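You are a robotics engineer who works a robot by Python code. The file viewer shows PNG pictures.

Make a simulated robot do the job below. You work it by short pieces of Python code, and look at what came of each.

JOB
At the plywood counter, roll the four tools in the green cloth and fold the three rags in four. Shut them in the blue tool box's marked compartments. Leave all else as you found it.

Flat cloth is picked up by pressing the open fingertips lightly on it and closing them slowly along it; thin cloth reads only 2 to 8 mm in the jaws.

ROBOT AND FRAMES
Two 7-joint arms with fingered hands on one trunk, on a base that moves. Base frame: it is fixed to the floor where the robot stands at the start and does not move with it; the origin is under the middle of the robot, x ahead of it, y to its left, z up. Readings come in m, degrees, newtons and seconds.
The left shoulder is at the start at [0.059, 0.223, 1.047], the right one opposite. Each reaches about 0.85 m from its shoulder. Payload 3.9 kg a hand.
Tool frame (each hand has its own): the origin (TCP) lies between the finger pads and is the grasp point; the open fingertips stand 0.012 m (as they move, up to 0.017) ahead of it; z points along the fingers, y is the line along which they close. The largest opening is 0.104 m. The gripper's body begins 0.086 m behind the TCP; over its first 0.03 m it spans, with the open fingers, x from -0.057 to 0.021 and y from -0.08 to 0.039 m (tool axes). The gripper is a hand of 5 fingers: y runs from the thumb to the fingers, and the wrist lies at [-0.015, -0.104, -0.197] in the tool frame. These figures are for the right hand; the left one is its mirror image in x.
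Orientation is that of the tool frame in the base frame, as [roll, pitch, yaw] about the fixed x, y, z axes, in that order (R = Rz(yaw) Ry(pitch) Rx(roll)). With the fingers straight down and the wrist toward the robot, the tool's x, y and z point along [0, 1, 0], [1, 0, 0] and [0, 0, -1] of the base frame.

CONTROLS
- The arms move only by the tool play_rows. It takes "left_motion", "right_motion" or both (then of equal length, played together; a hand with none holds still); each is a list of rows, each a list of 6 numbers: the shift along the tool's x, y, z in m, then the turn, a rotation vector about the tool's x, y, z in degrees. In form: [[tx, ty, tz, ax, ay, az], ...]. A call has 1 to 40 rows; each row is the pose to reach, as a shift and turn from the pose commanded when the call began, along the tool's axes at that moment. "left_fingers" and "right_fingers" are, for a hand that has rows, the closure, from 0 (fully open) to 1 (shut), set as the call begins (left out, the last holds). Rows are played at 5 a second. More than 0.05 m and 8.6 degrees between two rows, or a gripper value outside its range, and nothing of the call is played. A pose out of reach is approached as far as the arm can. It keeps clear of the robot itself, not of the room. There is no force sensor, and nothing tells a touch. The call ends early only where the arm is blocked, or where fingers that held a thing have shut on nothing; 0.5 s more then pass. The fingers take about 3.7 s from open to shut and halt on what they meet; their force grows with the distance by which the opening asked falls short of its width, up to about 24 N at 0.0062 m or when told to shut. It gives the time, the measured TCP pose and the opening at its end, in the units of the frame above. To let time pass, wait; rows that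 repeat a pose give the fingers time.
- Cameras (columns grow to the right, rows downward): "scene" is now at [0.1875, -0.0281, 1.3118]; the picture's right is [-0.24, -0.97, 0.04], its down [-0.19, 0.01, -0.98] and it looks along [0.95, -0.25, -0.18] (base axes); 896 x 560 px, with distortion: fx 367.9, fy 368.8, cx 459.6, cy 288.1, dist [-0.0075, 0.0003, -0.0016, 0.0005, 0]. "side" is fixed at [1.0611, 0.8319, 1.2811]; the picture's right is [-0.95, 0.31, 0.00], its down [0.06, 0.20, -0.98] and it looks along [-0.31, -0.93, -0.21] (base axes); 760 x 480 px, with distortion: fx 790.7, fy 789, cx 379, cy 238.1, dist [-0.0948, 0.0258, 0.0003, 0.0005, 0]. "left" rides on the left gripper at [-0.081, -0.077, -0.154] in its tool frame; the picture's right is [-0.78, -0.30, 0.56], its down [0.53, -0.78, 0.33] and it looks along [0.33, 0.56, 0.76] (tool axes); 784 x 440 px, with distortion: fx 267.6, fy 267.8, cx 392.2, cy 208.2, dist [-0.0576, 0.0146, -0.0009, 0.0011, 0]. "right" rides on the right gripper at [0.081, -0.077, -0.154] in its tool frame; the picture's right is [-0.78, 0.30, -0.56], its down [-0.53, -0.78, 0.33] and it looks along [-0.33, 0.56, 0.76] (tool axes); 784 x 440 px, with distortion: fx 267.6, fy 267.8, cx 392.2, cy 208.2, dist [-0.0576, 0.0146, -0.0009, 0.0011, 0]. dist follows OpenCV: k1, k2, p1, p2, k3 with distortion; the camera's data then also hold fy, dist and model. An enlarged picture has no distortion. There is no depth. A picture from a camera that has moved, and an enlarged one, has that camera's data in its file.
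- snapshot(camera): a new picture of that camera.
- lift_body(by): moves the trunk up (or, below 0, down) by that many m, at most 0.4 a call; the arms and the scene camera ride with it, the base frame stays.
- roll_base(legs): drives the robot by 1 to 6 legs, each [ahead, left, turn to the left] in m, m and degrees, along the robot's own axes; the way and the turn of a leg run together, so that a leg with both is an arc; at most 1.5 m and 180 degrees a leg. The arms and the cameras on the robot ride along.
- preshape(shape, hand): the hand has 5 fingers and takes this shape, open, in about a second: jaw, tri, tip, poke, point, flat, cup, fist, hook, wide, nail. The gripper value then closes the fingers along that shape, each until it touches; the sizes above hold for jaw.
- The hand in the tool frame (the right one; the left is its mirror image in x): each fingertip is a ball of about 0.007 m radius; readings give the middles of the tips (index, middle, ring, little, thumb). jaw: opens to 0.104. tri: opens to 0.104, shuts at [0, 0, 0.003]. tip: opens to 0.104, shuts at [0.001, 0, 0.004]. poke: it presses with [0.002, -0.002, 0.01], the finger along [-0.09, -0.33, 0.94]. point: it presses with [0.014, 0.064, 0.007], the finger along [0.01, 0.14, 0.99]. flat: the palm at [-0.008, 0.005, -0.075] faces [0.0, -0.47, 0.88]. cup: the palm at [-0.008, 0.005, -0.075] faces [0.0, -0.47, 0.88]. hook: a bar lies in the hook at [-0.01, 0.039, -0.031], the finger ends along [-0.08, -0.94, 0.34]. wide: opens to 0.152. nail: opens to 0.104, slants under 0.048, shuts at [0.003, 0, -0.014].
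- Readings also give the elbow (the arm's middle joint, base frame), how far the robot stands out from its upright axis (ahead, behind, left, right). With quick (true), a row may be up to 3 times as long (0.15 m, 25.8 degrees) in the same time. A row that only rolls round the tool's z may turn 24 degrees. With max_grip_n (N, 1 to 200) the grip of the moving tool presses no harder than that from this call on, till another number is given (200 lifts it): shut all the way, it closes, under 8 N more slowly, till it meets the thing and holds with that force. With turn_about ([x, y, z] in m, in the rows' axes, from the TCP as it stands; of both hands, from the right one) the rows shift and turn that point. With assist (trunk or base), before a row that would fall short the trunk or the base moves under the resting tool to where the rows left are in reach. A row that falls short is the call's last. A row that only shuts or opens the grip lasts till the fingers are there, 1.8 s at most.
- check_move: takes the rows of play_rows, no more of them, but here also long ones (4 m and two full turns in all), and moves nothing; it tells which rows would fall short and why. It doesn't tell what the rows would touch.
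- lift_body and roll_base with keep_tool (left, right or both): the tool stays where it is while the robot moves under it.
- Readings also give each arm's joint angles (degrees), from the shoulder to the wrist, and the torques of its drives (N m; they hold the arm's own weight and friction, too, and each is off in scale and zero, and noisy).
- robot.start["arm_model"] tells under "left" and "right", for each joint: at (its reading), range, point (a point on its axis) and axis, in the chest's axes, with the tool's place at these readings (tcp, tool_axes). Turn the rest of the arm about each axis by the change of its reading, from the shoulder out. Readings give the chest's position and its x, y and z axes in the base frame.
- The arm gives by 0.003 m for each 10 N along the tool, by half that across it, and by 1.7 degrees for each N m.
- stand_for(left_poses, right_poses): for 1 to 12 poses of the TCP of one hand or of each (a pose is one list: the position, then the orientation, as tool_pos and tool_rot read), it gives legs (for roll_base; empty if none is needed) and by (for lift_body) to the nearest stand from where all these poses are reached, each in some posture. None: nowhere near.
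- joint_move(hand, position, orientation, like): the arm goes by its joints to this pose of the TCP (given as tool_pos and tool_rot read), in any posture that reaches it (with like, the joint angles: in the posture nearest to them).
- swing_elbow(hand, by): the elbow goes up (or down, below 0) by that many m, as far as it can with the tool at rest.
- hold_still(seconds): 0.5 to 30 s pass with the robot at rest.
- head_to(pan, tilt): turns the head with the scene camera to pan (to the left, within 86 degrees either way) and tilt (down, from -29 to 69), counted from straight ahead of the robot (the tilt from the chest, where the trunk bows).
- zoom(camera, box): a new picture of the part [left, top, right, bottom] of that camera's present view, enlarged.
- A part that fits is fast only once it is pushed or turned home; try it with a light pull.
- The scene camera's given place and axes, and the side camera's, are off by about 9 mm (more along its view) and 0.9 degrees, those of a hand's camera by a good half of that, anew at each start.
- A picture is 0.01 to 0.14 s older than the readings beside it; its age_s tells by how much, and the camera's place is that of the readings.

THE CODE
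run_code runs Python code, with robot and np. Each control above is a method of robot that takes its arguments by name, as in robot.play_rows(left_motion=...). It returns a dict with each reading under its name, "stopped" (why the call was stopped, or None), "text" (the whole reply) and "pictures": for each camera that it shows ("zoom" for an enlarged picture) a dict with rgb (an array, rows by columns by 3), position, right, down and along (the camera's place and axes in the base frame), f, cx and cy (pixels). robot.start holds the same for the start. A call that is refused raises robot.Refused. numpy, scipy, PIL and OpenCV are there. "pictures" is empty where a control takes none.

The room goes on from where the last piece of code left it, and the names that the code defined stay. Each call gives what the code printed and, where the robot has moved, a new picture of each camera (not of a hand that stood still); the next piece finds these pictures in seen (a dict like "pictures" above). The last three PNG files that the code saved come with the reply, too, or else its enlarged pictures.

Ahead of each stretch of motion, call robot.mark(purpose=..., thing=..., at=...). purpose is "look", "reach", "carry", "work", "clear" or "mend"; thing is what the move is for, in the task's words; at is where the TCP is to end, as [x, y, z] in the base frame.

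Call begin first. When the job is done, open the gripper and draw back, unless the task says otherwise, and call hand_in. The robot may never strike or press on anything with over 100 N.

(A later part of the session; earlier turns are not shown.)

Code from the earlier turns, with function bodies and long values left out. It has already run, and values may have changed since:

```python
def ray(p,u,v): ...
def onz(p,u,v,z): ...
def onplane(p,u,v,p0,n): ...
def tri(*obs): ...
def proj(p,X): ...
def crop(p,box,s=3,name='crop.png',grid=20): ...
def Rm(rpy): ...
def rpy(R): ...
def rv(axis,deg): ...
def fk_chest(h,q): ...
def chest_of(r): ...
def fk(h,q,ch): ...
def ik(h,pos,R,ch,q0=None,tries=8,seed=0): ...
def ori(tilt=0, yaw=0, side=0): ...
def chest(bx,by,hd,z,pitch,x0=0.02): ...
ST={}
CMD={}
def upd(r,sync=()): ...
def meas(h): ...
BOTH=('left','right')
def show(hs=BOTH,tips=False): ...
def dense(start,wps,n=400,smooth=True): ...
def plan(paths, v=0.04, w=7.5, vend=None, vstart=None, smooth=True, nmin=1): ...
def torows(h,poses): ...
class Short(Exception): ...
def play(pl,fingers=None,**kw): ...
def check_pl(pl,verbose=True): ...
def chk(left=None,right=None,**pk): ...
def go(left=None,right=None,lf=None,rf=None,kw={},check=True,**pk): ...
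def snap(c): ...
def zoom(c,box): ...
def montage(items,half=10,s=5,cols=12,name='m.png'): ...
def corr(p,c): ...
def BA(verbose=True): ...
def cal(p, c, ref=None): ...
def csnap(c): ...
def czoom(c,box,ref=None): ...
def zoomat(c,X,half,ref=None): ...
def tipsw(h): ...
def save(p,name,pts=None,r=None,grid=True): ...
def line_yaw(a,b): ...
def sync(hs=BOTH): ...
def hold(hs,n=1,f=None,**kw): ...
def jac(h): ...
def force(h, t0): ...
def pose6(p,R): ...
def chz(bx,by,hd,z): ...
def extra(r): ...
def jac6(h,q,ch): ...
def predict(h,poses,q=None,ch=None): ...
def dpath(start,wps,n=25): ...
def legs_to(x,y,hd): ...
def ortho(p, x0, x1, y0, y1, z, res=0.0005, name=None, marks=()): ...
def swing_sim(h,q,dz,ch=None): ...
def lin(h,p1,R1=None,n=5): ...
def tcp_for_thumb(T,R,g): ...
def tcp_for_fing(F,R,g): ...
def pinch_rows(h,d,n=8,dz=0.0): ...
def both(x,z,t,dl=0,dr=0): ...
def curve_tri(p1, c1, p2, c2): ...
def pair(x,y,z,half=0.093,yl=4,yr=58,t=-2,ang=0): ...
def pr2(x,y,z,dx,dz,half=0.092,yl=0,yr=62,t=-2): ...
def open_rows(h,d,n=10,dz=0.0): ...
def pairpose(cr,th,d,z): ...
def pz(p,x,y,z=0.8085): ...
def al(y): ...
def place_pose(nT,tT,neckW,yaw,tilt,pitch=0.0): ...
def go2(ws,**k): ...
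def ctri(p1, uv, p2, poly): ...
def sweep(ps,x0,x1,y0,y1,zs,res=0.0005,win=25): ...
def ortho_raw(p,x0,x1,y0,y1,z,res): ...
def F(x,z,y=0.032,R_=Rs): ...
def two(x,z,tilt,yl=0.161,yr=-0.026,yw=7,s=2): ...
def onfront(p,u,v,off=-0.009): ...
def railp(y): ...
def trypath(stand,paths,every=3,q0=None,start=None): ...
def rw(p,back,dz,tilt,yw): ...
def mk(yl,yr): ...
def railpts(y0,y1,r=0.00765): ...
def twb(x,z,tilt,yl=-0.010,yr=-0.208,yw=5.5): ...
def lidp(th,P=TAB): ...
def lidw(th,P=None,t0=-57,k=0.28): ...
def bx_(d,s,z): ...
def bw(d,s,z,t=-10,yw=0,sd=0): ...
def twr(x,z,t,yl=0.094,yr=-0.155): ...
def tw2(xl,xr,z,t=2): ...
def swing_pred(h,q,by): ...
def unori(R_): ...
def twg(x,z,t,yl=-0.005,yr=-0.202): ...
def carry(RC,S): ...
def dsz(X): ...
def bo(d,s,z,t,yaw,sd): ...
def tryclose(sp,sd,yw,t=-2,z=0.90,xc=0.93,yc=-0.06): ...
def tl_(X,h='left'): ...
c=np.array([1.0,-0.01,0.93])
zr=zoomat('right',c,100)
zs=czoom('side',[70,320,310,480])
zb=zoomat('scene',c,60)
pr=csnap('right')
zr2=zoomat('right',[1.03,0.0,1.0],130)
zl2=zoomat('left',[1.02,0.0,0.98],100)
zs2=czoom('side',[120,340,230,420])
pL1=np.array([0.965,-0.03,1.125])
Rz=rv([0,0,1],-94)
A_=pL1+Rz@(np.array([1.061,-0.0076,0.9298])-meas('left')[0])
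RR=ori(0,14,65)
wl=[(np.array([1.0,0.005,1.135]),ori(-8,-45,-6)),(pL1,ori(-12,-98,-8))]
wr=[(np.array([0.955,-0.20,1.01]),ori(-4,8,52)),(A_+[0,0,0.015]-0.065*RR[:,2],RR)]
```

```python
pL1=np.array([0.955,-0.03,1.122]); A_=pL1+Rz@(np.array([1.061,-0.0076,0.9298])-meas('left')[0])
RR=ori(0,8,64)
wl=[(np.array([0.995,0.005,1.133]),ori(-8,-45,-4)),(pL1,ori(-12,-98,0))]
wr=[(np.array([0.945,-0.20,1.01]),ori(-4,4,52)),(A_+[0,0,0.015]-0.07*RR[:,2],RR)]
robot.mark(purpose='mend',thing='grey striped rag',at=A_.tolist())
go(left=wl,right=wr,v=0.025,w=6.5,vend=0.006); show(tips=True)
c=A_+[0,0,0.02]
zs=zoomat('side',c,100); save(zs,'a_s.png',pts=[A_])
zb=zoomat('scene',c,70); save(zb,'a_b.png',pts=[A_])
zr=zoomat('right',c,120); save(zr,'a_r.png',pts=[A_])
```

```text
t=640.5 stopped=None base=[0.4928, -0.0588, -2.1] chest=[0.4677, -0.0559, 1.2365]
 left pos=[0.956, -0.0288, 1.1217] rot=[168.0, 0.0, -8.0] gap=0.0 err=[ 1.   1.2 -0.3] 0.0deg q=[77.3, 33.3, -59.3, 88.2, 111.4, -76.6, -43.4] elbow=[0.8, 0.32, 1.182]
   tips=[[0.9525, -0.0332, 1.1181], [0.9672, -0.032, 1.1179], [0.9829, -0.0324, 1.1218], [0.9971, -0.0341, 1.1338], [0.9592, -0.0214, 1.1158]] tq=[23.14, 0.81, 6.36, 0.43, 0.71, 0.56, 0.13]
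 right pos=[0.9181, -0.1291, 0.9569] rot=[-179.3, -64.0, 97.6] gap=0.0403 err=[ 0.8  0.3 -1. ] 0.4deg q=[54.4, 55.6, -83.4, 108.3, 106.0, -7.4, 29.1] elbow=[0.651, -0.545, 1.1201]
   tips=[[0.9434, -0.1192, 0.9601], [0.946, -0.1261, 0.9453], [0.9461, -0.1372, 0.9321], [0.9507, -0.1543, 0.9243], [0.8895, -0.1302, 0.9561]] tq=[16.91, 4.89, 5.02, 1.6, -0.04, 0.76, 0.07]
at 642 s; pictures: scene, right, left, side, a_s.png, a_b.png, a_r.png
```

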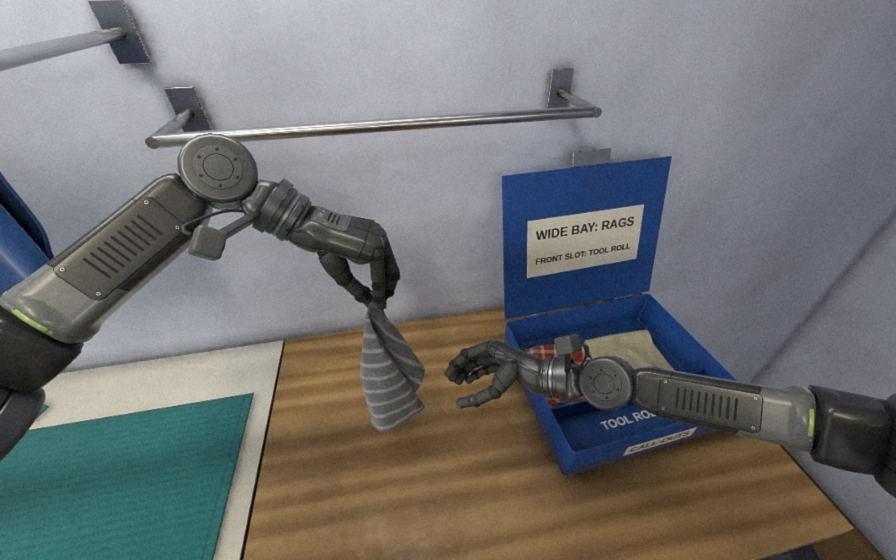

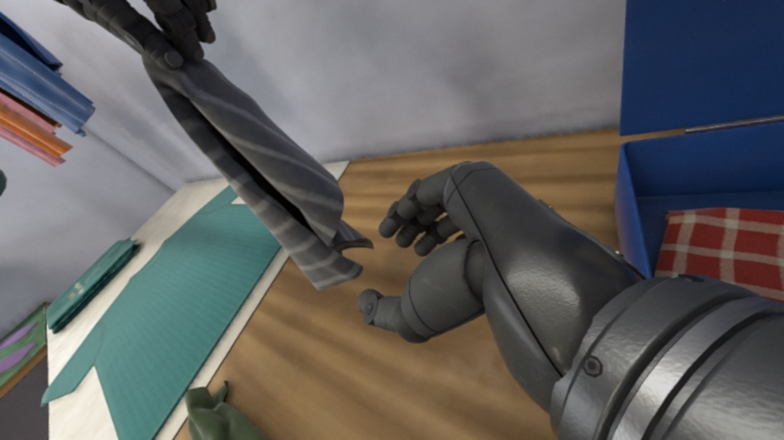

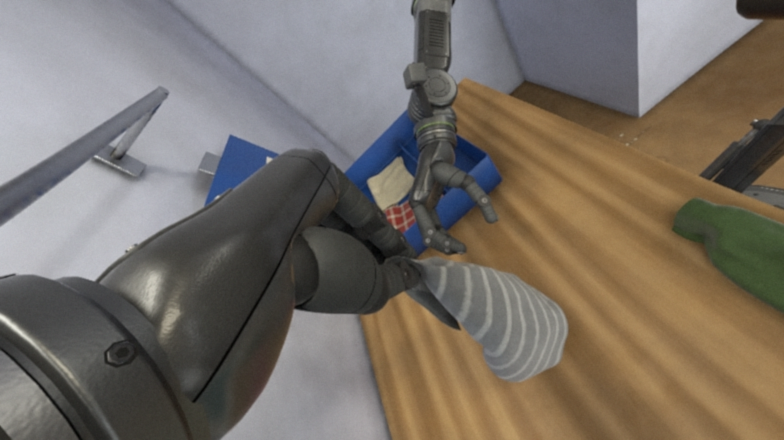

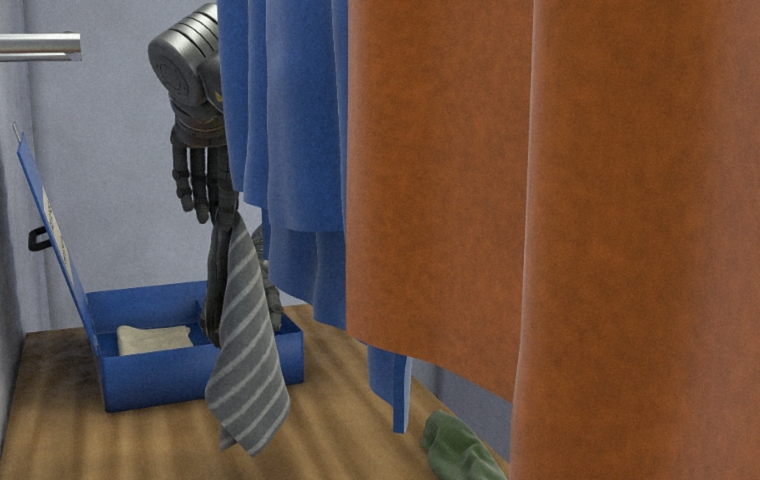

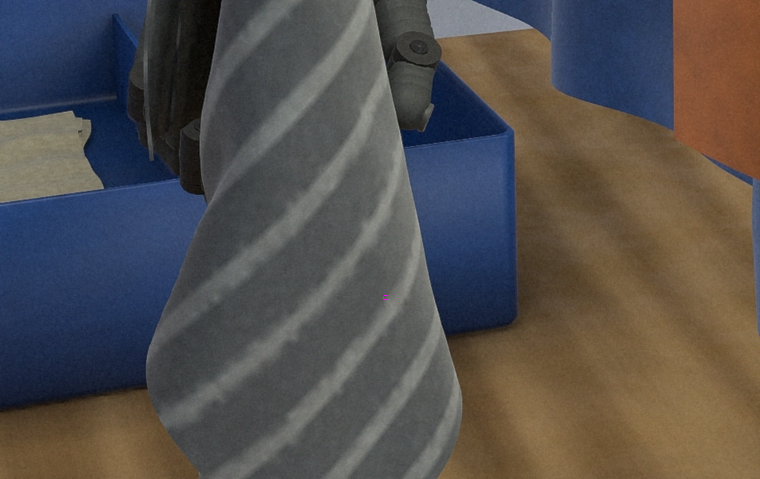

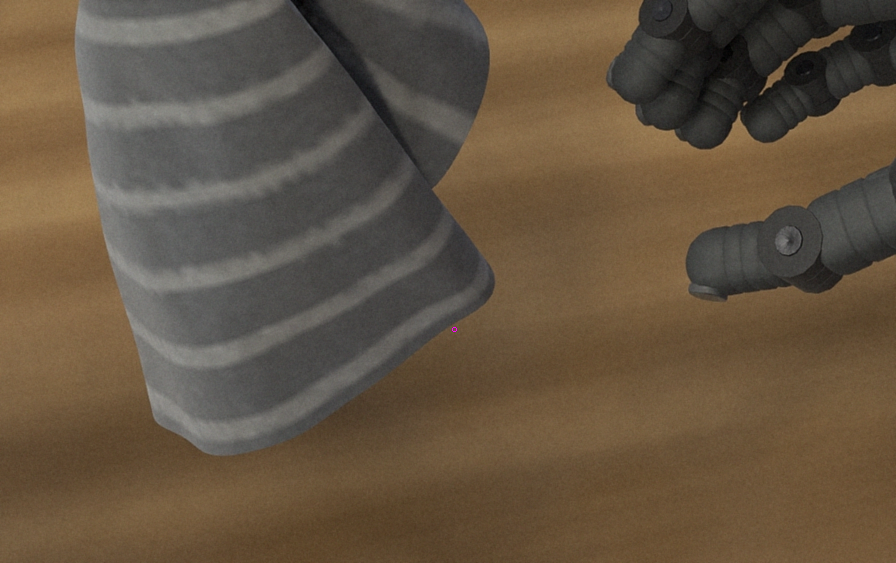

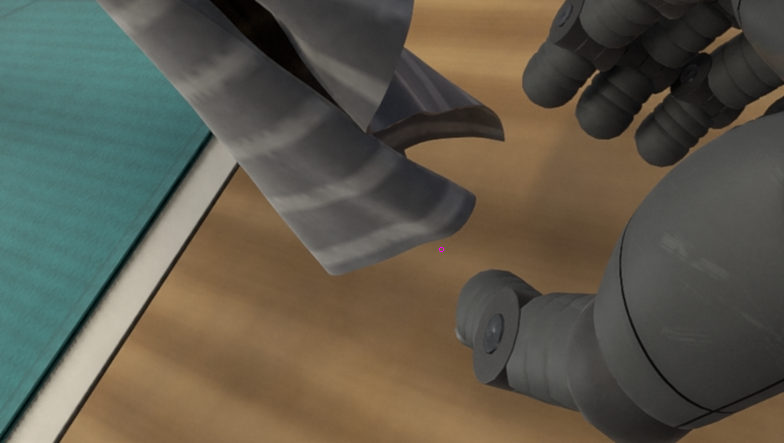

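```python
for n,obs in dict(A=[(zb,494,283),(zr,476,200)],A2=[(zb,486,262),(zr,470,192)],s10=[(zb,450,215),(zr,403,160)],s9=[(zb,412,168),(zr,335,110)],hem=[(zb,215,455),(zr,333,274)],hem2=[(zb,370,385),(zr,400,252)],nb=[(zb,489,55),(zr,413,0)],nb2=[(zb,435,188),(zr,368,132)]).items():
    X,e=tri(*obs); print(n,np.round(X,4),tl_(X,'right'),e)
```

```text
A [ 0.9204 -0.0775  0.9174] [-0.014   0.0103  0.0636] [0.0033, 0.0033]
A2 [ 0.9224 -0.0764  0.9213] [-0.0102  0.0125  0.0626] [0.0017, 0.0017]
s10 [ 0.92   -0.0693  0.9445] [0.0139 0.0111 0.059 ] [0.0001, 0.0001]
s9 [ 0.9202 -0.0616  0.9667] [0.0372 0.0123 0.0562] [0.0004, 0.0004]
hem [ 0.8966 -0.0043  0.8896] [-0.0057 -0.003   0.1439] [0.0009, 0.0009]
hem2 [ 0.9048 -0.0438  0.9024] [-0.0119 -0.0004  0.1021] [0.002, 0.002]
nb [ 0.945  -0.0832  0.9786] [0.037  0.0339 0.0286] [0.0033, 0.0033]
nb2 [ 0.92   -0.0665  0.9574] [0.0267 0.0115 0.0559] [0.0003, 0.0003]
at 642 s; pictures: none, as the robot has not moved
```

```python
p,R_=CMD['right']; pm=meas('right')[0]; g=p+R_@np.array([0.005,0.0095,0.0725])-(pm-p)*0.7
go(right=[(p+R_@np.array([0.002,0.008,0.04]),R_),(g,R_)],rf=0.67,v=0.014,vend=0.005); show(('right',))
zb=zoomat('scene',g,45); save(zb,'a_b0.png')
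hold('right',2,1.0,max_grip_n=18); show(('right',),True)
zb=zoomat('scene',g,45); save(zb,'a_b.png')
zr=zoomat('right',g,120); save(zr,'a_r.png')
```

```text
t=643.7 stopped=None base=[0.4928, -0.0588, -2.1] chest=[0.4682, -0.0555, 1.2365]
 right pos=[0.918, -0.0611, 0.9304] rot=[-179.5, -63.9, 97.7] gap=0.0344 err=[ 1.3  0.6 -0.9] 0.3deg q=[76.4, 41.4, -116.7, 105.5, 118.6, 14.9, 28.0] elbow=[0.736, -0.493, 1.166]
t=645.9 stopped=None base=[0.4928, -0.0588, -2.1] chest=[0.4682, -0.0555, 1.2365]
 right pos=[0.9172, -0.0607, 0.9302] rot=[-179.3, -63.9, 97.5] gap=0.0 err=[ 0.5  1.  -1.1] 0.3deg q=[76.5, 41.4, -116.8, 105.6, 118.7, 15.1, 27.9] elbow=[0.736, -0.493, 1.166]
   tips=[[0.921, -0.0535, 0.9331], [0.9188, -0.062, 0.9186], [0.9179, -0.0716, 0.9056], [0.9228, -0.0898, 0.8973], [0.9083, -0.059, 0.9286]] tq=[18.96, 1.27, 5.05, 0.54, -0.3, 0.67, 0.03]
at 646 s; pictures: scene, right, side, a_b0.png, a_b.png, a_r.png
```

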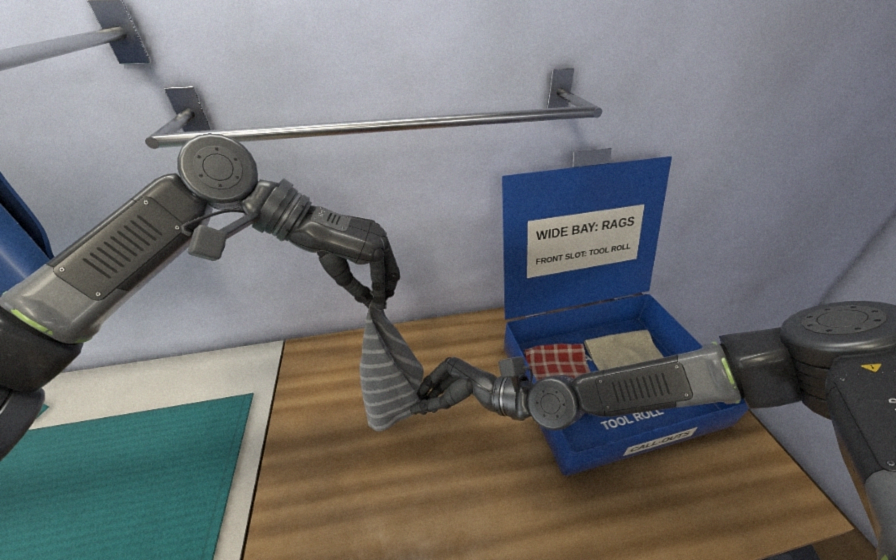

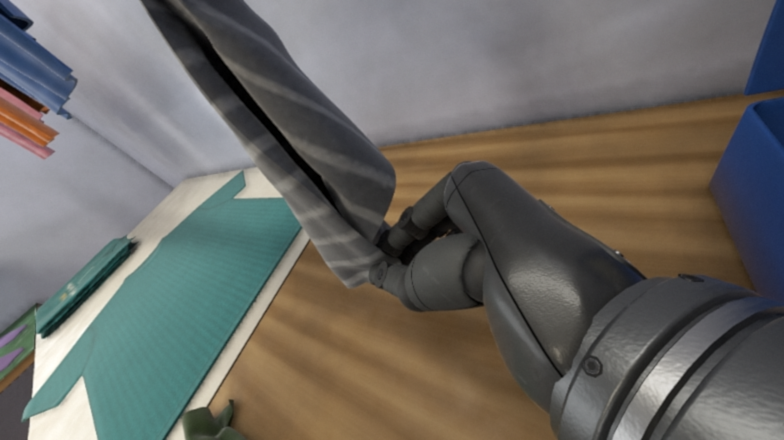

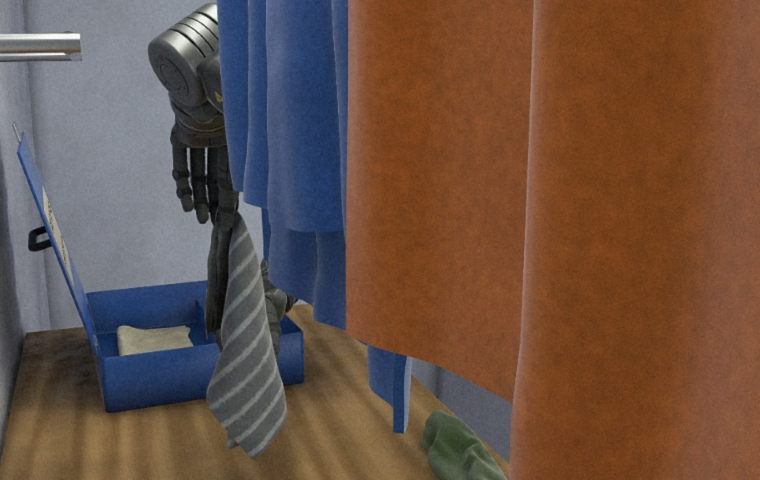

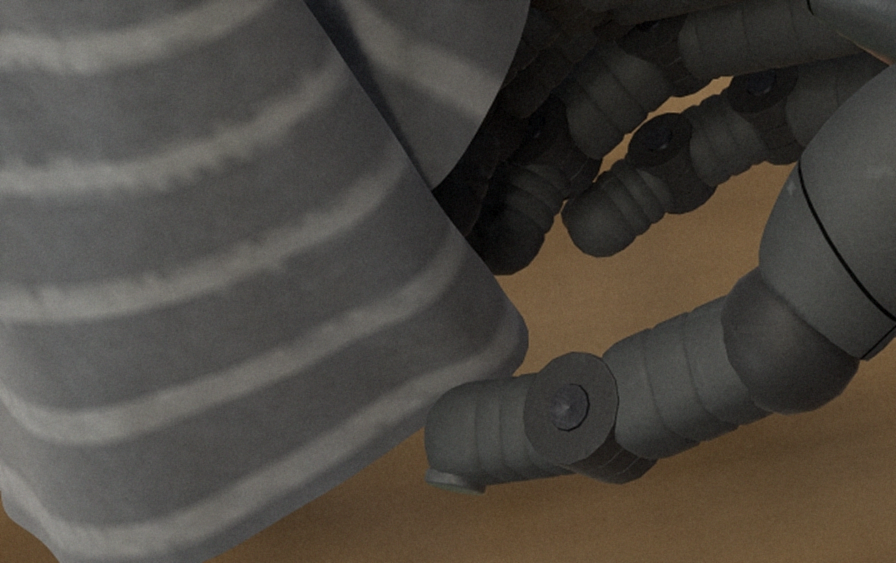

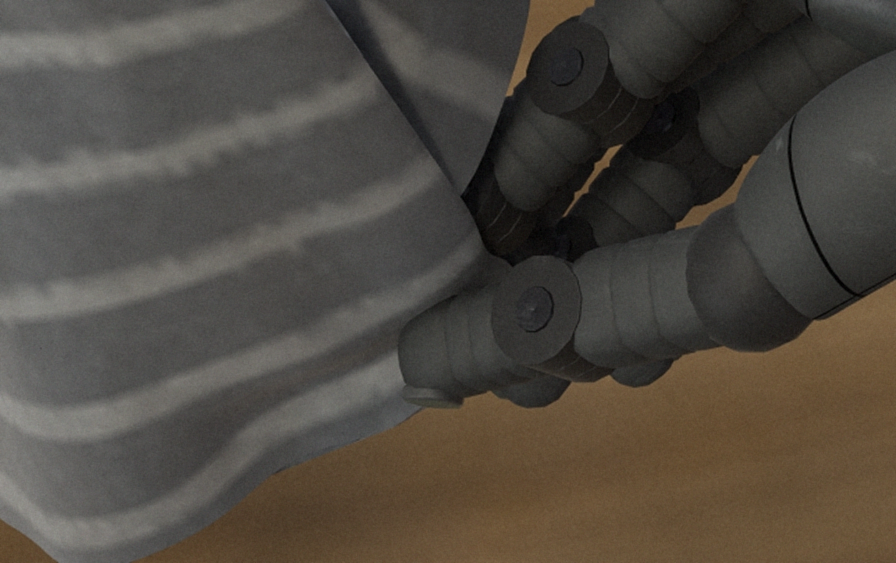

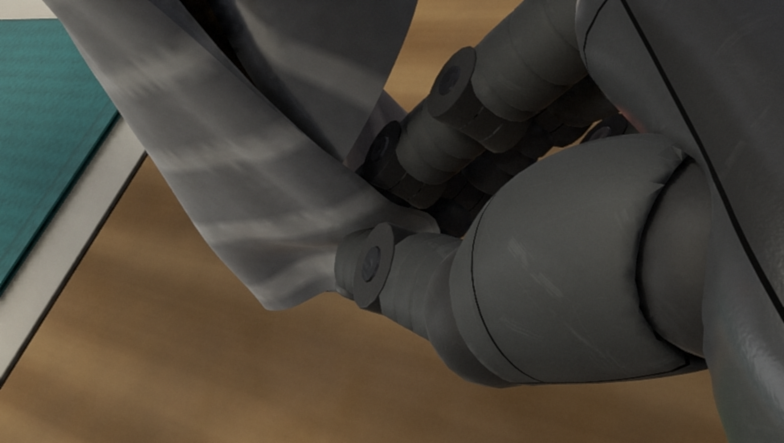

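```python
def pair(c,h,sp,tl,tr,yl,yr,sl=0,sr=0,el=0):
    a,_=al(h); e=np.radians(el); d=a*np.cos(e)+np.array([0,0,np.sin(e)])
    c=np.array(c,float); return (c+d*sp/2,ori(tl,yl,sl)),(c-d*sp/2,ori(tr,yr,sr))
SP=0.198; H1=-60; a1,l1=al(H1)
c0=np.array([1.0,-0.105,0.0])
def lay(dist,z,t): return pair(c0-l1*dist+[0,0,z],H1,SP,t,t*0.7,-64,-36,-3,4)
def show_pred(ws,n=40,ev=5,hs=BOTH):
    for i,h in enumerate(BOTH):
        if h not in hs: continue
        out=predict(h,dpath(CMD[h],[w[i] for w in ws],n=n)); print(h)
        for o in out[::ev]+[out[-1]]: print('   ',np.round(o[0]),np.round(o[1],3),np.round(o[2],3),round(o[3],4))
W1=[pair([0.945,-0.075,1.03],-45,0.196,-12,-2,-90,4,0,62,58),pair([0.97,-0.10,1.03],-52,0.195,-12,-6,-78,-12,-2,38,28),pair(c0+[0,0,1.02],H1,SP,-14,-10,-64,-36,-3,4)]
W2=[lay(0.005,0.965,-16),lay(0.035,0.935,-18),lay(0.08,0.888,-20),lay(0.125,0.848,-22),lay(0.158,0.828,-24),lay(0.175,0.821,-24)]
for w in W1+W2[-1:]: print(np.round(w[0][0],3),np.round(w[1][0],3))
show_pred(W1+W2,60,5)
print(chk(left=[w[0] for w in W1+W2],right=[w[1] for w in W1+W2]))
```

```text
[ 0.982 -0.038  1.113] [ 0.908 -0.112  0.947]
[ 1.038 -0.047  1.076] [ 0.902 -0.153  0.984]
[ 1.086 -0.055  1.02 ] [ 0.914 -0.155  1.02 ]
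[0.998 0.096 0.821] [ 0.827 -0.003  0.821]
left
    [ 77.  33. -60.  88. 111. -76. -43.] [0.802 0.32  1.181] [0.99  0.11  1.293] 0.0
    [ 77.  32. -61.  87. 107. -72. -38.] [0.804 0.315 1.181] [0.996 0.105 1.285] 0.0
    [ 77.  30. -62.  81. 103. -68. -36.] [0.809 0.304 1.176] [1.015 0.101 1.265] 0.0
    [ 76.  28. -64.  76. 100. -63. -33.] [0.812 0.292 1.168] [1.033 0.097 1.239] 0.0
    [ 74.  25. -65.  71.  96. -57. -31.] [0.814 0.28  1.157] [1.046 0.092 1.208] 0.0
    [ 70.  26. -66.  71.  92. -51. -28.] [0.809 0.281 1.139] [1.042 0.091 1.171] 0.0
    [ 66.  26. -66.  70.  93. -47. -33.] [0.799 0.284 1.116] [1.039 0.098 1.127] 0.0
    [ 60.  30. -64.  74.  95. -44. -37.] [0.78  0.306 1.097] [1.023 0.125 1.094] 0.0
    [ 55.  34. -63.  76.  98. -42. -43.] [0.759 0.324 1.081] [1.008 0.152 1.062] 0.0
    [ 50.  36. -61.  77. 101. -40. -50.] [0.738 0.339 1.066] [0.993 0.179 1.031] 0.0
    [ 44.  39. -58.  77. 106. -40. -58.] [0.716 0.352 1.052] [0.977 0.207 1.   ] 0.0
    [ 38.  41. -53.  76. 111. -40. -67.] [0.692 0.364 1.041] [0.959 0.238 0.973] 0.0
    [ 34.  43. -50.  77. 115. -41. -73.] [0.673 0.376 1.036] [0.944 0.265 0.958] 0.0
right
    [  76.   42. -116.  106.  118.   15.   28.] [ 0.735 -0.494  1.165] [ 0.839 -0.258  1.004] 0.0
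    [  84.   50. -124.  114.  125.   20.   20.] [ 0.708 -0.528  1.2  ] [ 0.811 -0.3    1.028] 0.0
    [ 102.   46. -141.  124.  151.   33.    3.] [ 0.723 -0.515  1.269] [ 0.785 -0.295  1.071] 0.0
    [ 107.   43. -147.  130.  164.   46.   -8.] [ 0.732 -0.502  1.292] [ 0.761 -0.285  1.083] 0.0234
    [  97.   49. -147.  136.  164.   61.  -19.] [ 0.714 -0.526  1.247] [ 0.703 -0.292  1.055] 0.1025
    [ -47.  147.   -4.  144.  -13.  -55. -172.] [ 0.707 -0.466  1.407] [ 0.692 -0.349  1.127] 0.1684
    [ -48.  147.  -13.  144.  -15.  -62. -172.] [ 0.706 -0.468  1.405] [ 0.674 -0.377  1.118] 0.2359
    [ -62.  147.  -13.  144.   -9.  -78. -172.] [ 0.741 -0.47   1.346] [ 0.639 -0.375  1.077] 0.3076
    [ -66.  147.  -11.  144.   -7.  -82. -172.] [ 0.749 -0.47   1.328] [ 0.631 -0.37   1.067] 0.3028
    [ -66.  147.  -11.  144.   -7.  -83. -172.] [ 0.749 -0.47   1.328] [ 0.631 -0.37   1.067] 0.3195
    [ -66.  147.  -11.  144.   -7.  -84. -172.] [ 0.749 -0.47   1.328] [ 0.631 -0.369  1.068] 0.3463
    [ -66.  147.  -11.  144.   -7.  -85. -172.] [ 0.749 -0.47   1.328] [ 0.632 -0.368  1.068] 0.3836
    [ -66.  147.  -10.  144.   -7.  -85. -172.] [ 0.749 -0.469  1.328] [ 0.632 -0.368  1.068] 0.4197
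check 20 rows: right hand would fall short: row 5, 6, 7, 8, 9, 10, 11, 12, 13, 14, 15, 16, 17, 18, 19, 20 (row 5: joint 3, 5 at its end (1 is at the shoulder); short by 0.004 m and 3.0 degrees; no clear posture reaches the last pose from here; it does with the base 0.0 m ahead and 0.1 to the left; it does with the tool turned by [9.0, 12.0, 1.0] degrees about the base axes; with assist the robot looks for a place from which the rows are in reach)
False
at 646 s; pictures: scene, side
```

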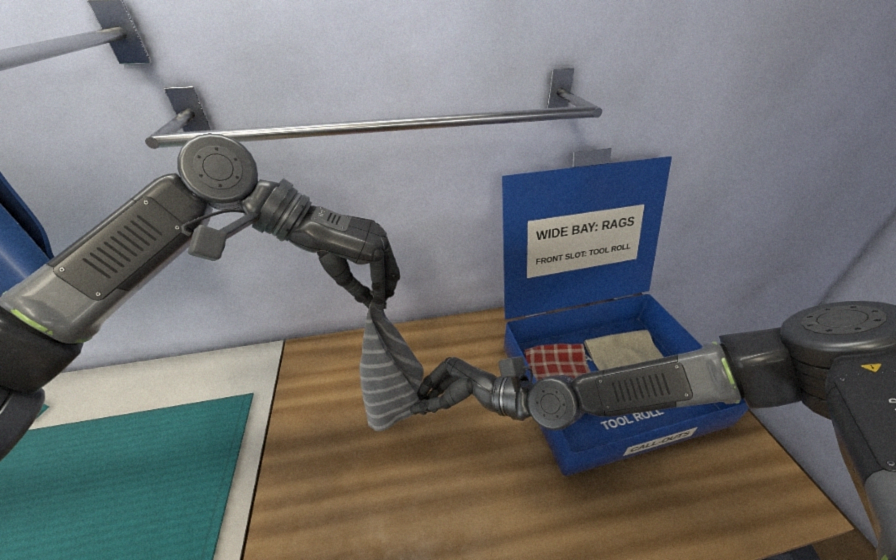

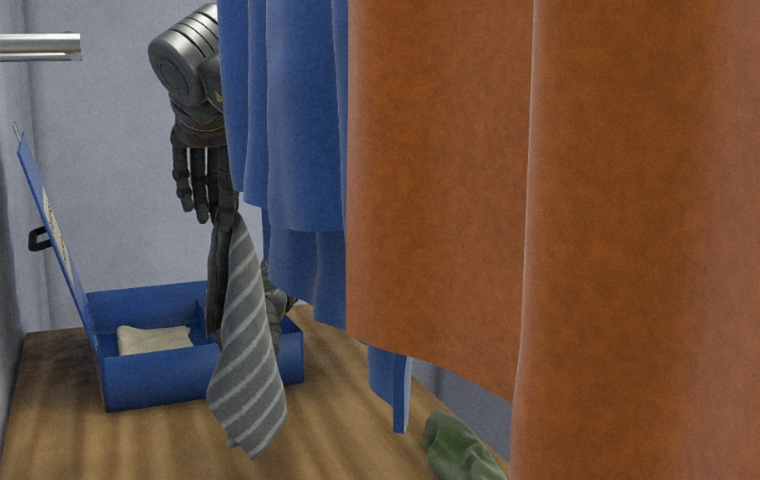

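```python
ch=chest_of(ST); q=np.array(ST['right_joint angles'],float)
for d6 in (-15,-35):
    qq=q.copy(); qq[5]+=d6; p,R_,pts=fk('right',qq,ch); print(d6,np.round(p,3),unori(R_))
for pos,o in [([0.92,-0.13,0.955],(0,12,62)),([0.92,-0.13,0.955],(8,14,55)),([0.92,-0.13,0.955],(12,10,50)),([0.93,-0.14,0.955],(0,20,55))]:
    w=[(np.array(pos),ori(*o)),(np.array([0.925,-0.17,0.99]),ori(4,8,32)),(np.array([0.93,-0.19,1.02]),ori(-8,-8,8))]
    out=predict('right',dpath(CMD['right'],w,n=31)); print(pos,o,[np.round(x[0]).astype(int).tolist() for x in out[10::10]],round(max(x[3] for x in out),4))
def ikq(h,pose,stand,q0):
    chh=chz(*stand); p,R_,_=fk(h,np.array(q0,float),chh)
    o=predict(h,dpath((p,R_),[pose],n=25),q=q0,ch=chh)[-1]; return np.round(o[0]).astype(int).tolist(),round(o[3],3)
QL=[60,40,-90,100,20,-60,70]; QR=[60,40,-90,100,20,-60,80]
for stand in [(0.493,-0.06,-2,1.237),(0.493,-0.06,-17,1.13),(0.46,-0.06,-20,1.10)]:
    print(stand)
    for nm,(L,R_) in dict(lay0=pair([1.02,-0.17,0.965],-55,0.198,-20,-10,-60,-12,-5,4),lay1=pair([0.925,-0.035,0.821],-55,0.198,-24,-15,-60,-12,-3,4),
        pinch=pair([0.955,-0.08,0.811],35,0.11,-2,-2,25,45,-12,12),
        bay0=pair(bx_(0.045,0.15,0.95),5,0.11,-5,-5,-5,15,-12,12),bay1=pair(bx_(0.24,0.15,0.84),5,0.11,-15,-15,-5,15,-12,12),
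        roll=pair(bx_(0.05,0.18,0.82),5,0.19,0,0,0,10,0,0)).items():
        print('  ',nm,ikq('left',L,stand,QL),ikq('right',R_,stand,QR))
```

```text
-15 [ 0.869 -0.061  0.9  ] [10.2 17.8 59.1]
-35 [ 0.8   -0.081  0.871] [24.6 30.1 55.3]
[0.92, -0.13, 0.955] (0, 12, 62) [[63, 58, -84, 111, 82, -21, 51], [73, 56, -83, 121, 56, -51, 76], [79, 46, -86, 129, 36, -84, 93]] 0.0
[0.92, -0.13, 0.955] (8, 14, 55) [[104, 47, -134, 111, 95, -3, 57], [106, 37, -147, 100, 164, 10, -15], [90, 61, -147, 144, 164, 73, -52]] 0.2072
[0.92, -0.13, 0.955] (12, 10, 50) [[110, 40, -143, 111, 132, 2, 30], [106, 37, -147, 100, 164, 9, -15], [90, 61, -147, 144, 164, 73, -52]] 0.2072
[0.93, -0.14, 0.955] (0, 20, 55) [[65, 56, -84, 107, 96, -25, 34], [76, 56, -86, 122, 55, -51, 78], [81, 46, -88, 129, 37, -83, 94]] 0.0
(0.493, -0.06, -2, 1.237)
   lay0 ([75, 20, -85, 63, 109, -32, -33], np.float64(0.0)) ([66, 47, -83, 127, 23, -86, 91], np.float64(0.0))
   lay1 ([73, 40, -116, 80, 26, 15, 50], np.float64(0.0)) ([43, 21, -97, 115, -12, -100, 104], np.float64(0.0))
   pinch ([45, 23, -83, 104, 6, -90, 110], np.float64(0.0)) ([73, 30, -108, 80, 91, -22, 1], np.float64(0.0))
   bay0 ([50, -23, -79, 79, 13, -108, 85], np.float64(0.111)) ([75, 92, -95, 104, 111, -30, -18], np.float64(0.0))
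   bay1 ([106, -23, -137, 67, 164, -32, -15], np.float64(0.256)) ([87, 45, -147, 54, 48, 29, 73], np.float64(0.0))
   roll ([123, -23, -147, 134, 35, -57, -172], np.float64(0.328)) ([72, 81, -111, 88, 95, -14, -9], np.float64(0.0))
(0.493, -0.06, -17, 1.13)
   lay0 ([89, 49, -83, 94, 90, -35, 0], np.float64(0.0)) ([85, 29, -75, 123, 40, -93, 81], np.float64(0.0))
   lay1 ([97, 72, -125, 113, 42, 2, 36], np.float64(0.0)) ([58, 8, -94, 125, -1, -109, 93], np.float64(0.0))
   pinch ([53, 38, -74, 132, 16, -113, 118], np.float64(0.0)) ([81, 19, -92, 83, 87, -42, 2], np.float64(0.0))
   bay0 ([77, -16, -73, 87, 24, -107, 97], np.float64(0.0)) ([89, 75, -81, 103, 105, -52, -7], np.float64(0.0))
   bay1 ([72, -7, -78, 63, 12, -72, 89], np.float64(0.0)) ([77, 42, -79, 59, 116, -37, -33], np.float64(0.0))
   roll ([67, -20, -80, 70, 20, -104, 95], np.float64(0.0)) ([83, 71, -94, 94, 88, -38, -5], np.float64(0.0))
(0.46, -0.06, -20, 1.1)
   lay0 ([92, 52, -78, 91, 95, -40, -4], np.float64(0.0)) ([90, 23, -73, 114, 43, -92, 76], np.float64(0.0))
   lay1 ([122, 72, -147, 112, 39, 6, 46], np.float64(0.0)) ([65, 4, -90, 121, 6, -107, 90], np.float64(0.0))
   pinch ([58, 43, -70, 133, 23, -114, 118], np.float64(0.0)) ([83, 11, -86, 74, 91, -49, -4], np.float64(0.0))
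   bay0 ([83, -11, -70, 87, 28, -108, 95], np.float64(0.0)) ([92, 65, -77, 95, 104, -57, -5], np.float64(0.0))
   bay1 ([77, -2, -76, 64, 16, -73, 87], np.float64(0.0)) ([82, 31, -74, 48, 113, -44, -35], np.float64(0.0))
   roll ([73, -15, -77, 73, 24, -106, 94], np.float64(0.0)) ([87, 63, -89, 88, 89, -44, -6], np.float64(0.0))
at 646 s; pictures: none, as the robot has not moved
```

```python
H1=-55; a1,l1=al(H1); c0=np.array([1.01,-0.16,0.0])
def lay(dist,z,t): return pair(c0-l1*dist+[0,0,z],H1,SP,t*0.6,t*0.8,-62,-14,0,4)
W1=[((np.array([0.972,-0.06,1.122]),ori(-12,-94,0)),(np.array([0.925,-0.135,0.953]),ori(0,16,58))),
    ((np.array([1.02,-0.072,1.09]),ori(-12,-80,4)),(np.array([0.917,-0.187,0.975]),ori(3,8,32))),lay(0,1.02,-14)]
W2=[lay(0.003,0.965,-16),lay(0.03,0.935,-18),lay(0.072,0.888,-20),lay(0.115,0.848,-22),lay(0.148,0.828,-24),lay(0.166,0.821,-24)]
show_pred(W1+W2,60,5)
pl=plan({'left':[w[0] for w in W1],'right':[w[1] for w in W1]},v=0.02,w=6)
print(np.round([np.linalg.norm(a[0]-b[0]) for a,b in zip(pl['left'],pl['right'])],3))
if chk(left=[w[0] for w in W1+W2],right=[w[1] for w in W1+W2]):
    robot.mark(purpose='mend',thing='grey striped rag',at=W1[-1][1][0].tolist())
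    go2(W1,v=0.02,w=6,vstart=0.01,vend=0.006); show()
    c=c0+[0,0,0.95]
    zs=zoomat('side',c,130); save(zs,'a_s.png')
    zb=zoomat('scene',c,110); save(zb,'a_b.png')
```

```text
left
    [ 77.  33. -60.  88. 111. -76. -43.] [0.802 0.32  1.181] [0.99  0.11  1.293] 0.0
    [ 79.  29. -62.  85. 107. -72. -38.] [0.814 0.297 1.186] [0.996 0.08  1.293] 0.0
    [ 78.  29. -64.  86. 100. -66. -32.] [0.813 0.297 1.182] [0.996 0.075 1.277] 0.0
    [ 77.  27. -66.  83.  93. -60. -27.] [0.816 0.289 1.177] [1.003 0.064 1.255] 0.0
    [ 78.  22. -68.  74.  89. -57. -23.] [0.826 0.258 1.174] [1.029 0.042 1.233] 0.0
    [ 77.  17. -71.  67.  85. -54. -18.] [0.83  0.235 1.168] [1.043 0.022 1.205] 0.0
    [ 73.  17. -72.  67.  83. -50. -18.] [0.825 0.236 1.147] [1.041 0.023 1.164] 0.0
    [ 69.  20. -72.  69.  82. -46. -20.] [0.815 0.248 1.125] [1.032 0.037 1.125] 0.0
    [ 64.  25. -73.  74.  81. -42. -21.] [0.798 0.277 1.107] [1.013 0.064 1.092] 0.0
    [ 60.  29. -73.  77.  81. -39. -23.] [0.78  0.299 1.091] [0.996 0.089 1.059] 0.0
    [ 55.  33. -73.  80.  83. -35. -27.] [0.76  0.321 1.078] [0.977 0.116 1.028] 0.0
    [ 51.  38. -72.  83.  86. -32. -33.] [0.737 0.344 1.068] [0.957 0.146 1.001] 0.0
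    [ 47.  42. -71.  85.  88. -30. -37.] [0.717 0.363 1.065] [0.939 0.172 0.986] 0.0
right
    [  76.   42. -116.  106.  118.   15.   28.] [ 0.735 -0.494  1.165] [ 0.839 -0.258  1.004] 0.0
    [ 54.  52. -79. 104. 110. -17.  21.] [ 0.663 -0.532  1.111] [ 0.866 -0.319  1.036] 0.0
    [ 64.  57. -86. 108.  95. -20.  36.] [ 0.661 -0.55   1.151] [ 0.863 -0.337  1.076] 0.0
    [ 70.  60. -88. 115.  70. -30.  60.] [ 0.657 -0.558  1.174] [ 0.847 -0.329  1.116] 0.0
    [ 72.  60. -86. 121.  56. -44.  74.] [ 0.66  -0.558  1.182] [ 0.83  -0.309  1.148] 0.0
    [ 75.  58. -85. 127.  45. -59.  84.] [ 0.671 -0.552  1.187] [ 0.811 -0.284  1.173] 0.0
    [ 78.  53. -86. 130.  39. -75.  91.] [ 0.695 -0.537  1.193] [ 0.797 -0.252  1.191] 0.0
    [ 80.  46. -88. 131.  33. -91.  96.] [ 0.726 -0.51   1.194] [ 0.786 -0.213  1.192] 0.0
    [ 74.  45. -94. 129.  21. -89. 101.] [ 0.725 -0.504  1.164] [ 0.779 -0.207  1.133] 0.0
    [ 67.  38. -99. 128.  10. -94. 107.] [ 0.738 -0.474  1.128] [ 0.752 -0.174  1.084] 0.0
    [  61.   31. -104.  124.    2.  -99.  111.] [ 0.745 -0.439  1.091] [ 0.725 -0.141  1.038] 0.0
    [  56.   23. -108.  118.   -5. -103.  115.] [ 0.744 -0.397  1.055] [ 0.695 -0.104  0.995] 0.0
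    [  51.   16. -110.  114.   -8. -107.  117.] [ 0.74  -0.358  1.03 ] [ 0.669 -0.069  0.971] 0.0
[0.194 0.192 0.19  0.191 0.191 0.191 0.192 0.192 0.192 0.192 0.192 0.192 0.193 0.194 0.196 0.198]
check 20 rows: every row is in reach
t=650.0 stopped=None base=[0.4928, -0.0588, -2.1] chest=[0.4687, -0.056, 1.237]
 left pos=[1.0918, -0.1027, 1.0191] rot=[171.5, 0.3, 27.9] gap=0.0 err=[ 0.7  0.5 -0.9] 0.3deg q=[75.8, 17.5, -70.2, 67.2, 83.4, -54.2, -17.0] elbow=[0.827, 0.234, 1.164]
 right pos=[0.9304, -0.216, 1.0196] rot=[169.0, -3.8, 76.6] gap=0.0 err=[ 1.5  0.8 -0.4] 0.3deg q=[82.6, 44.9, -91.1, 130.6, 33.4, -91.7, 98.5] elbow=[0.732, -0.507, 1.204]
at 651 s; pictures: scene, right, left, side, a_s.png, a_b.png
```

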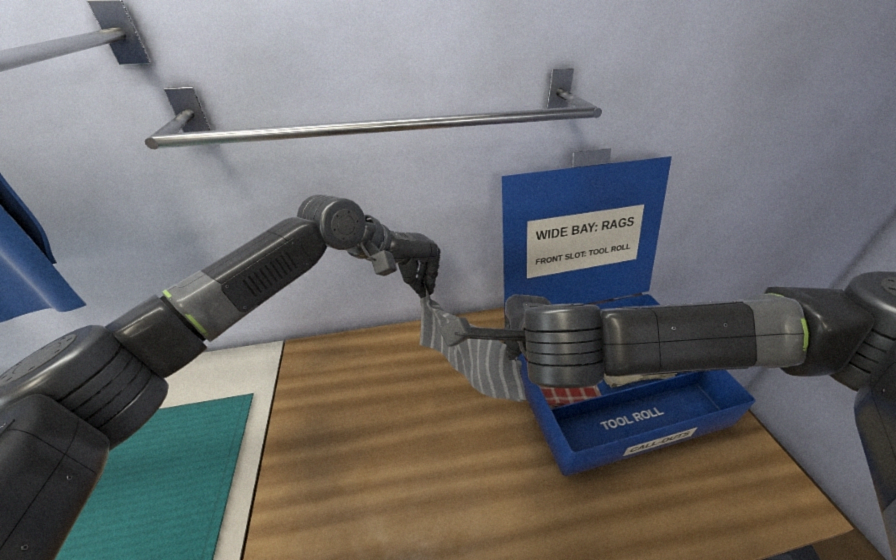

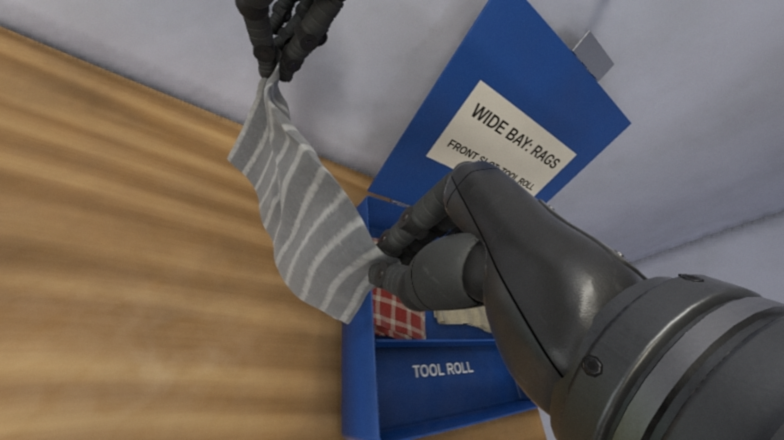

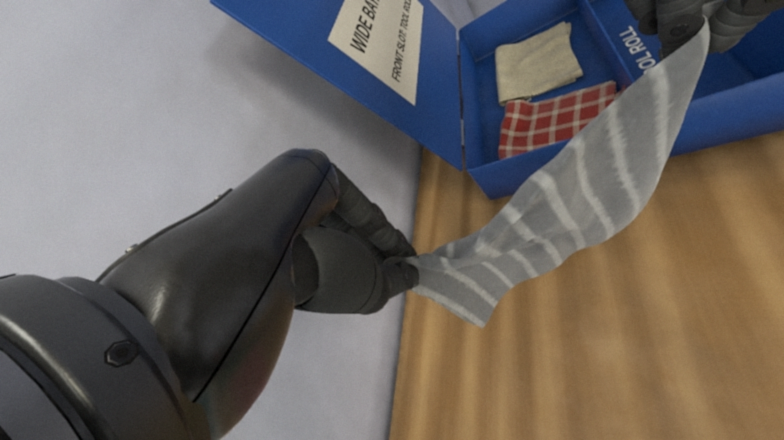

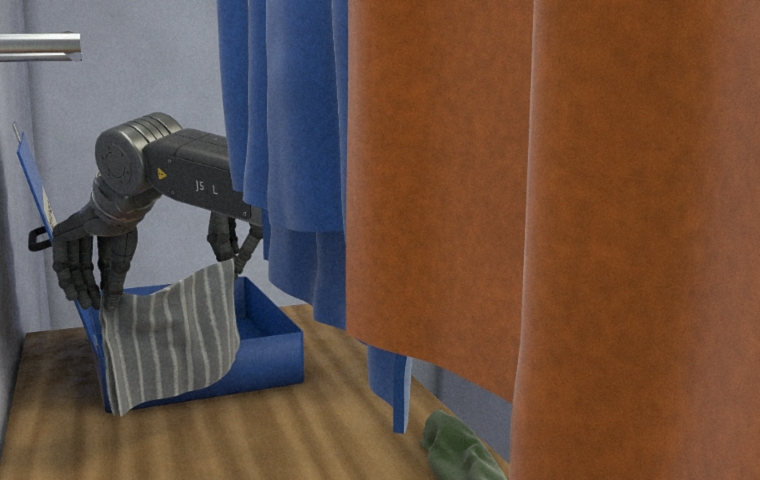

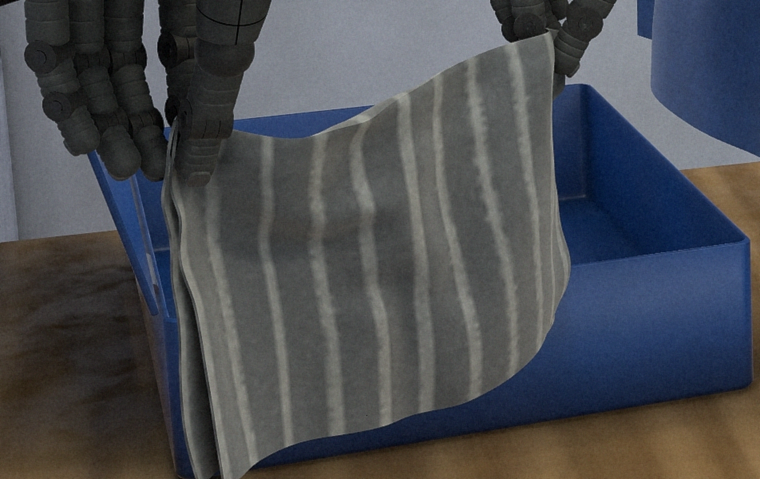

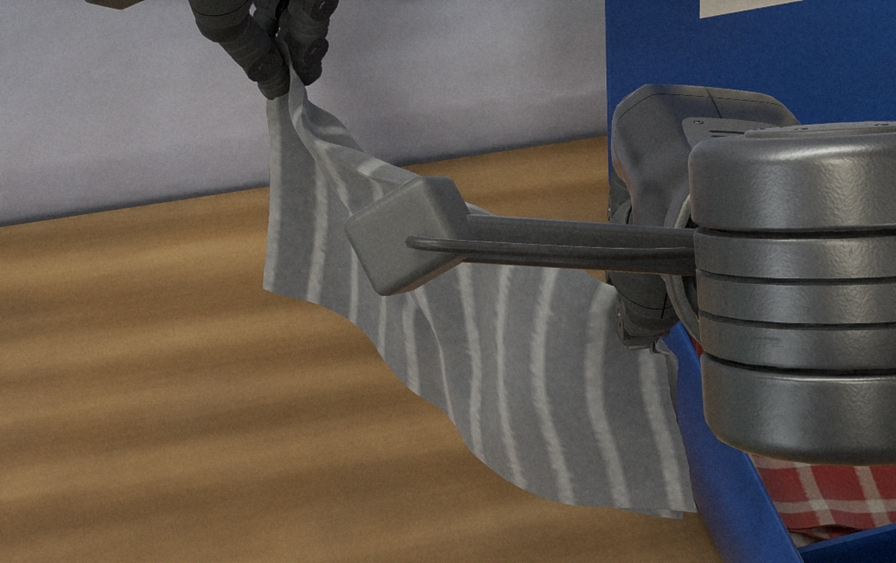

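```python
SP=0.206
W2=[lay(0.003,0.975,-16),lay(0.028,0.938,-18),lay(0.072,0.890,-20),lay(0.115,0.849,-22),lay(0.148,0.828,-24),lay(0.166,0.821,-24)]
go2(W2[:1],v=0.014,vend=0.012)
zb=zoomat('scene',c0+[0,0,0.92],110); save(zb,'a_b0.png')
go2(W2[1:],v=0.018,vstart=0.012,vend=0.006); show(tips=True)
zb=zoomat('scene',[0.95,-0.07,0.81],130); save(zb,'a_b.png'); ortho(zb,0.76,1.14,-0.27,0.13,0.806,0.0005,'a_o.png')
```

```text
t=656.5 stopped=None base=[0.4928, -0.0588, -2.1] chest=[0.4672, -0.0541, 1.2372]
 left pos=[1.0002, 0.0361, 0.8198] rot=[165.7, 0.0, 27.9] gap=0.0 err=[ 1.   1.  -1.2] 0.1deg q=[47.0, 41.2, -69.6, 83.8, 90.0, -30.9, -39.5] elbow=[0.716, 0.36, 1.065]
   tips=[[1.0, 0.0303, 0.8164], [1.0112, 0.0399, 0.816], [1.024, 0.049, 0.8198], [1.0364, 0.0563, 0.8318], [0.9986, 0.0437, 0.8136]] tq=[20.45, 2.84, 5.75, 2.77, 0.14, 0.62, 0.07]
 right pos=[0.831, -0.0818, 0.8202] rot=[160.9, -3.7, 77.5] gap=0.0 err=[ 0.6  1.3 -0.8] 0.3deg q=[53.2, 14.9, -112.3, 114.0, -6.4, -107.3, 119.4] elbow=[0.746, -0.356, 1.037]
   tips=[[0.8383, -0.0789, 0.8172], [0.8312, -0.093, 0.8165], [0.8249, -0.1079, 0.8173], [0.8193, -0.1234, 0.8294], [0.8242, -0.0801, 0.8142]] tq=[14.16, -0.55, 3.56, 2.1, -0.83, -0.09, 0.08]
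at 657 s; pictures: scene, right, left, side, a_b0.png, a_b.png, a_o.png
```

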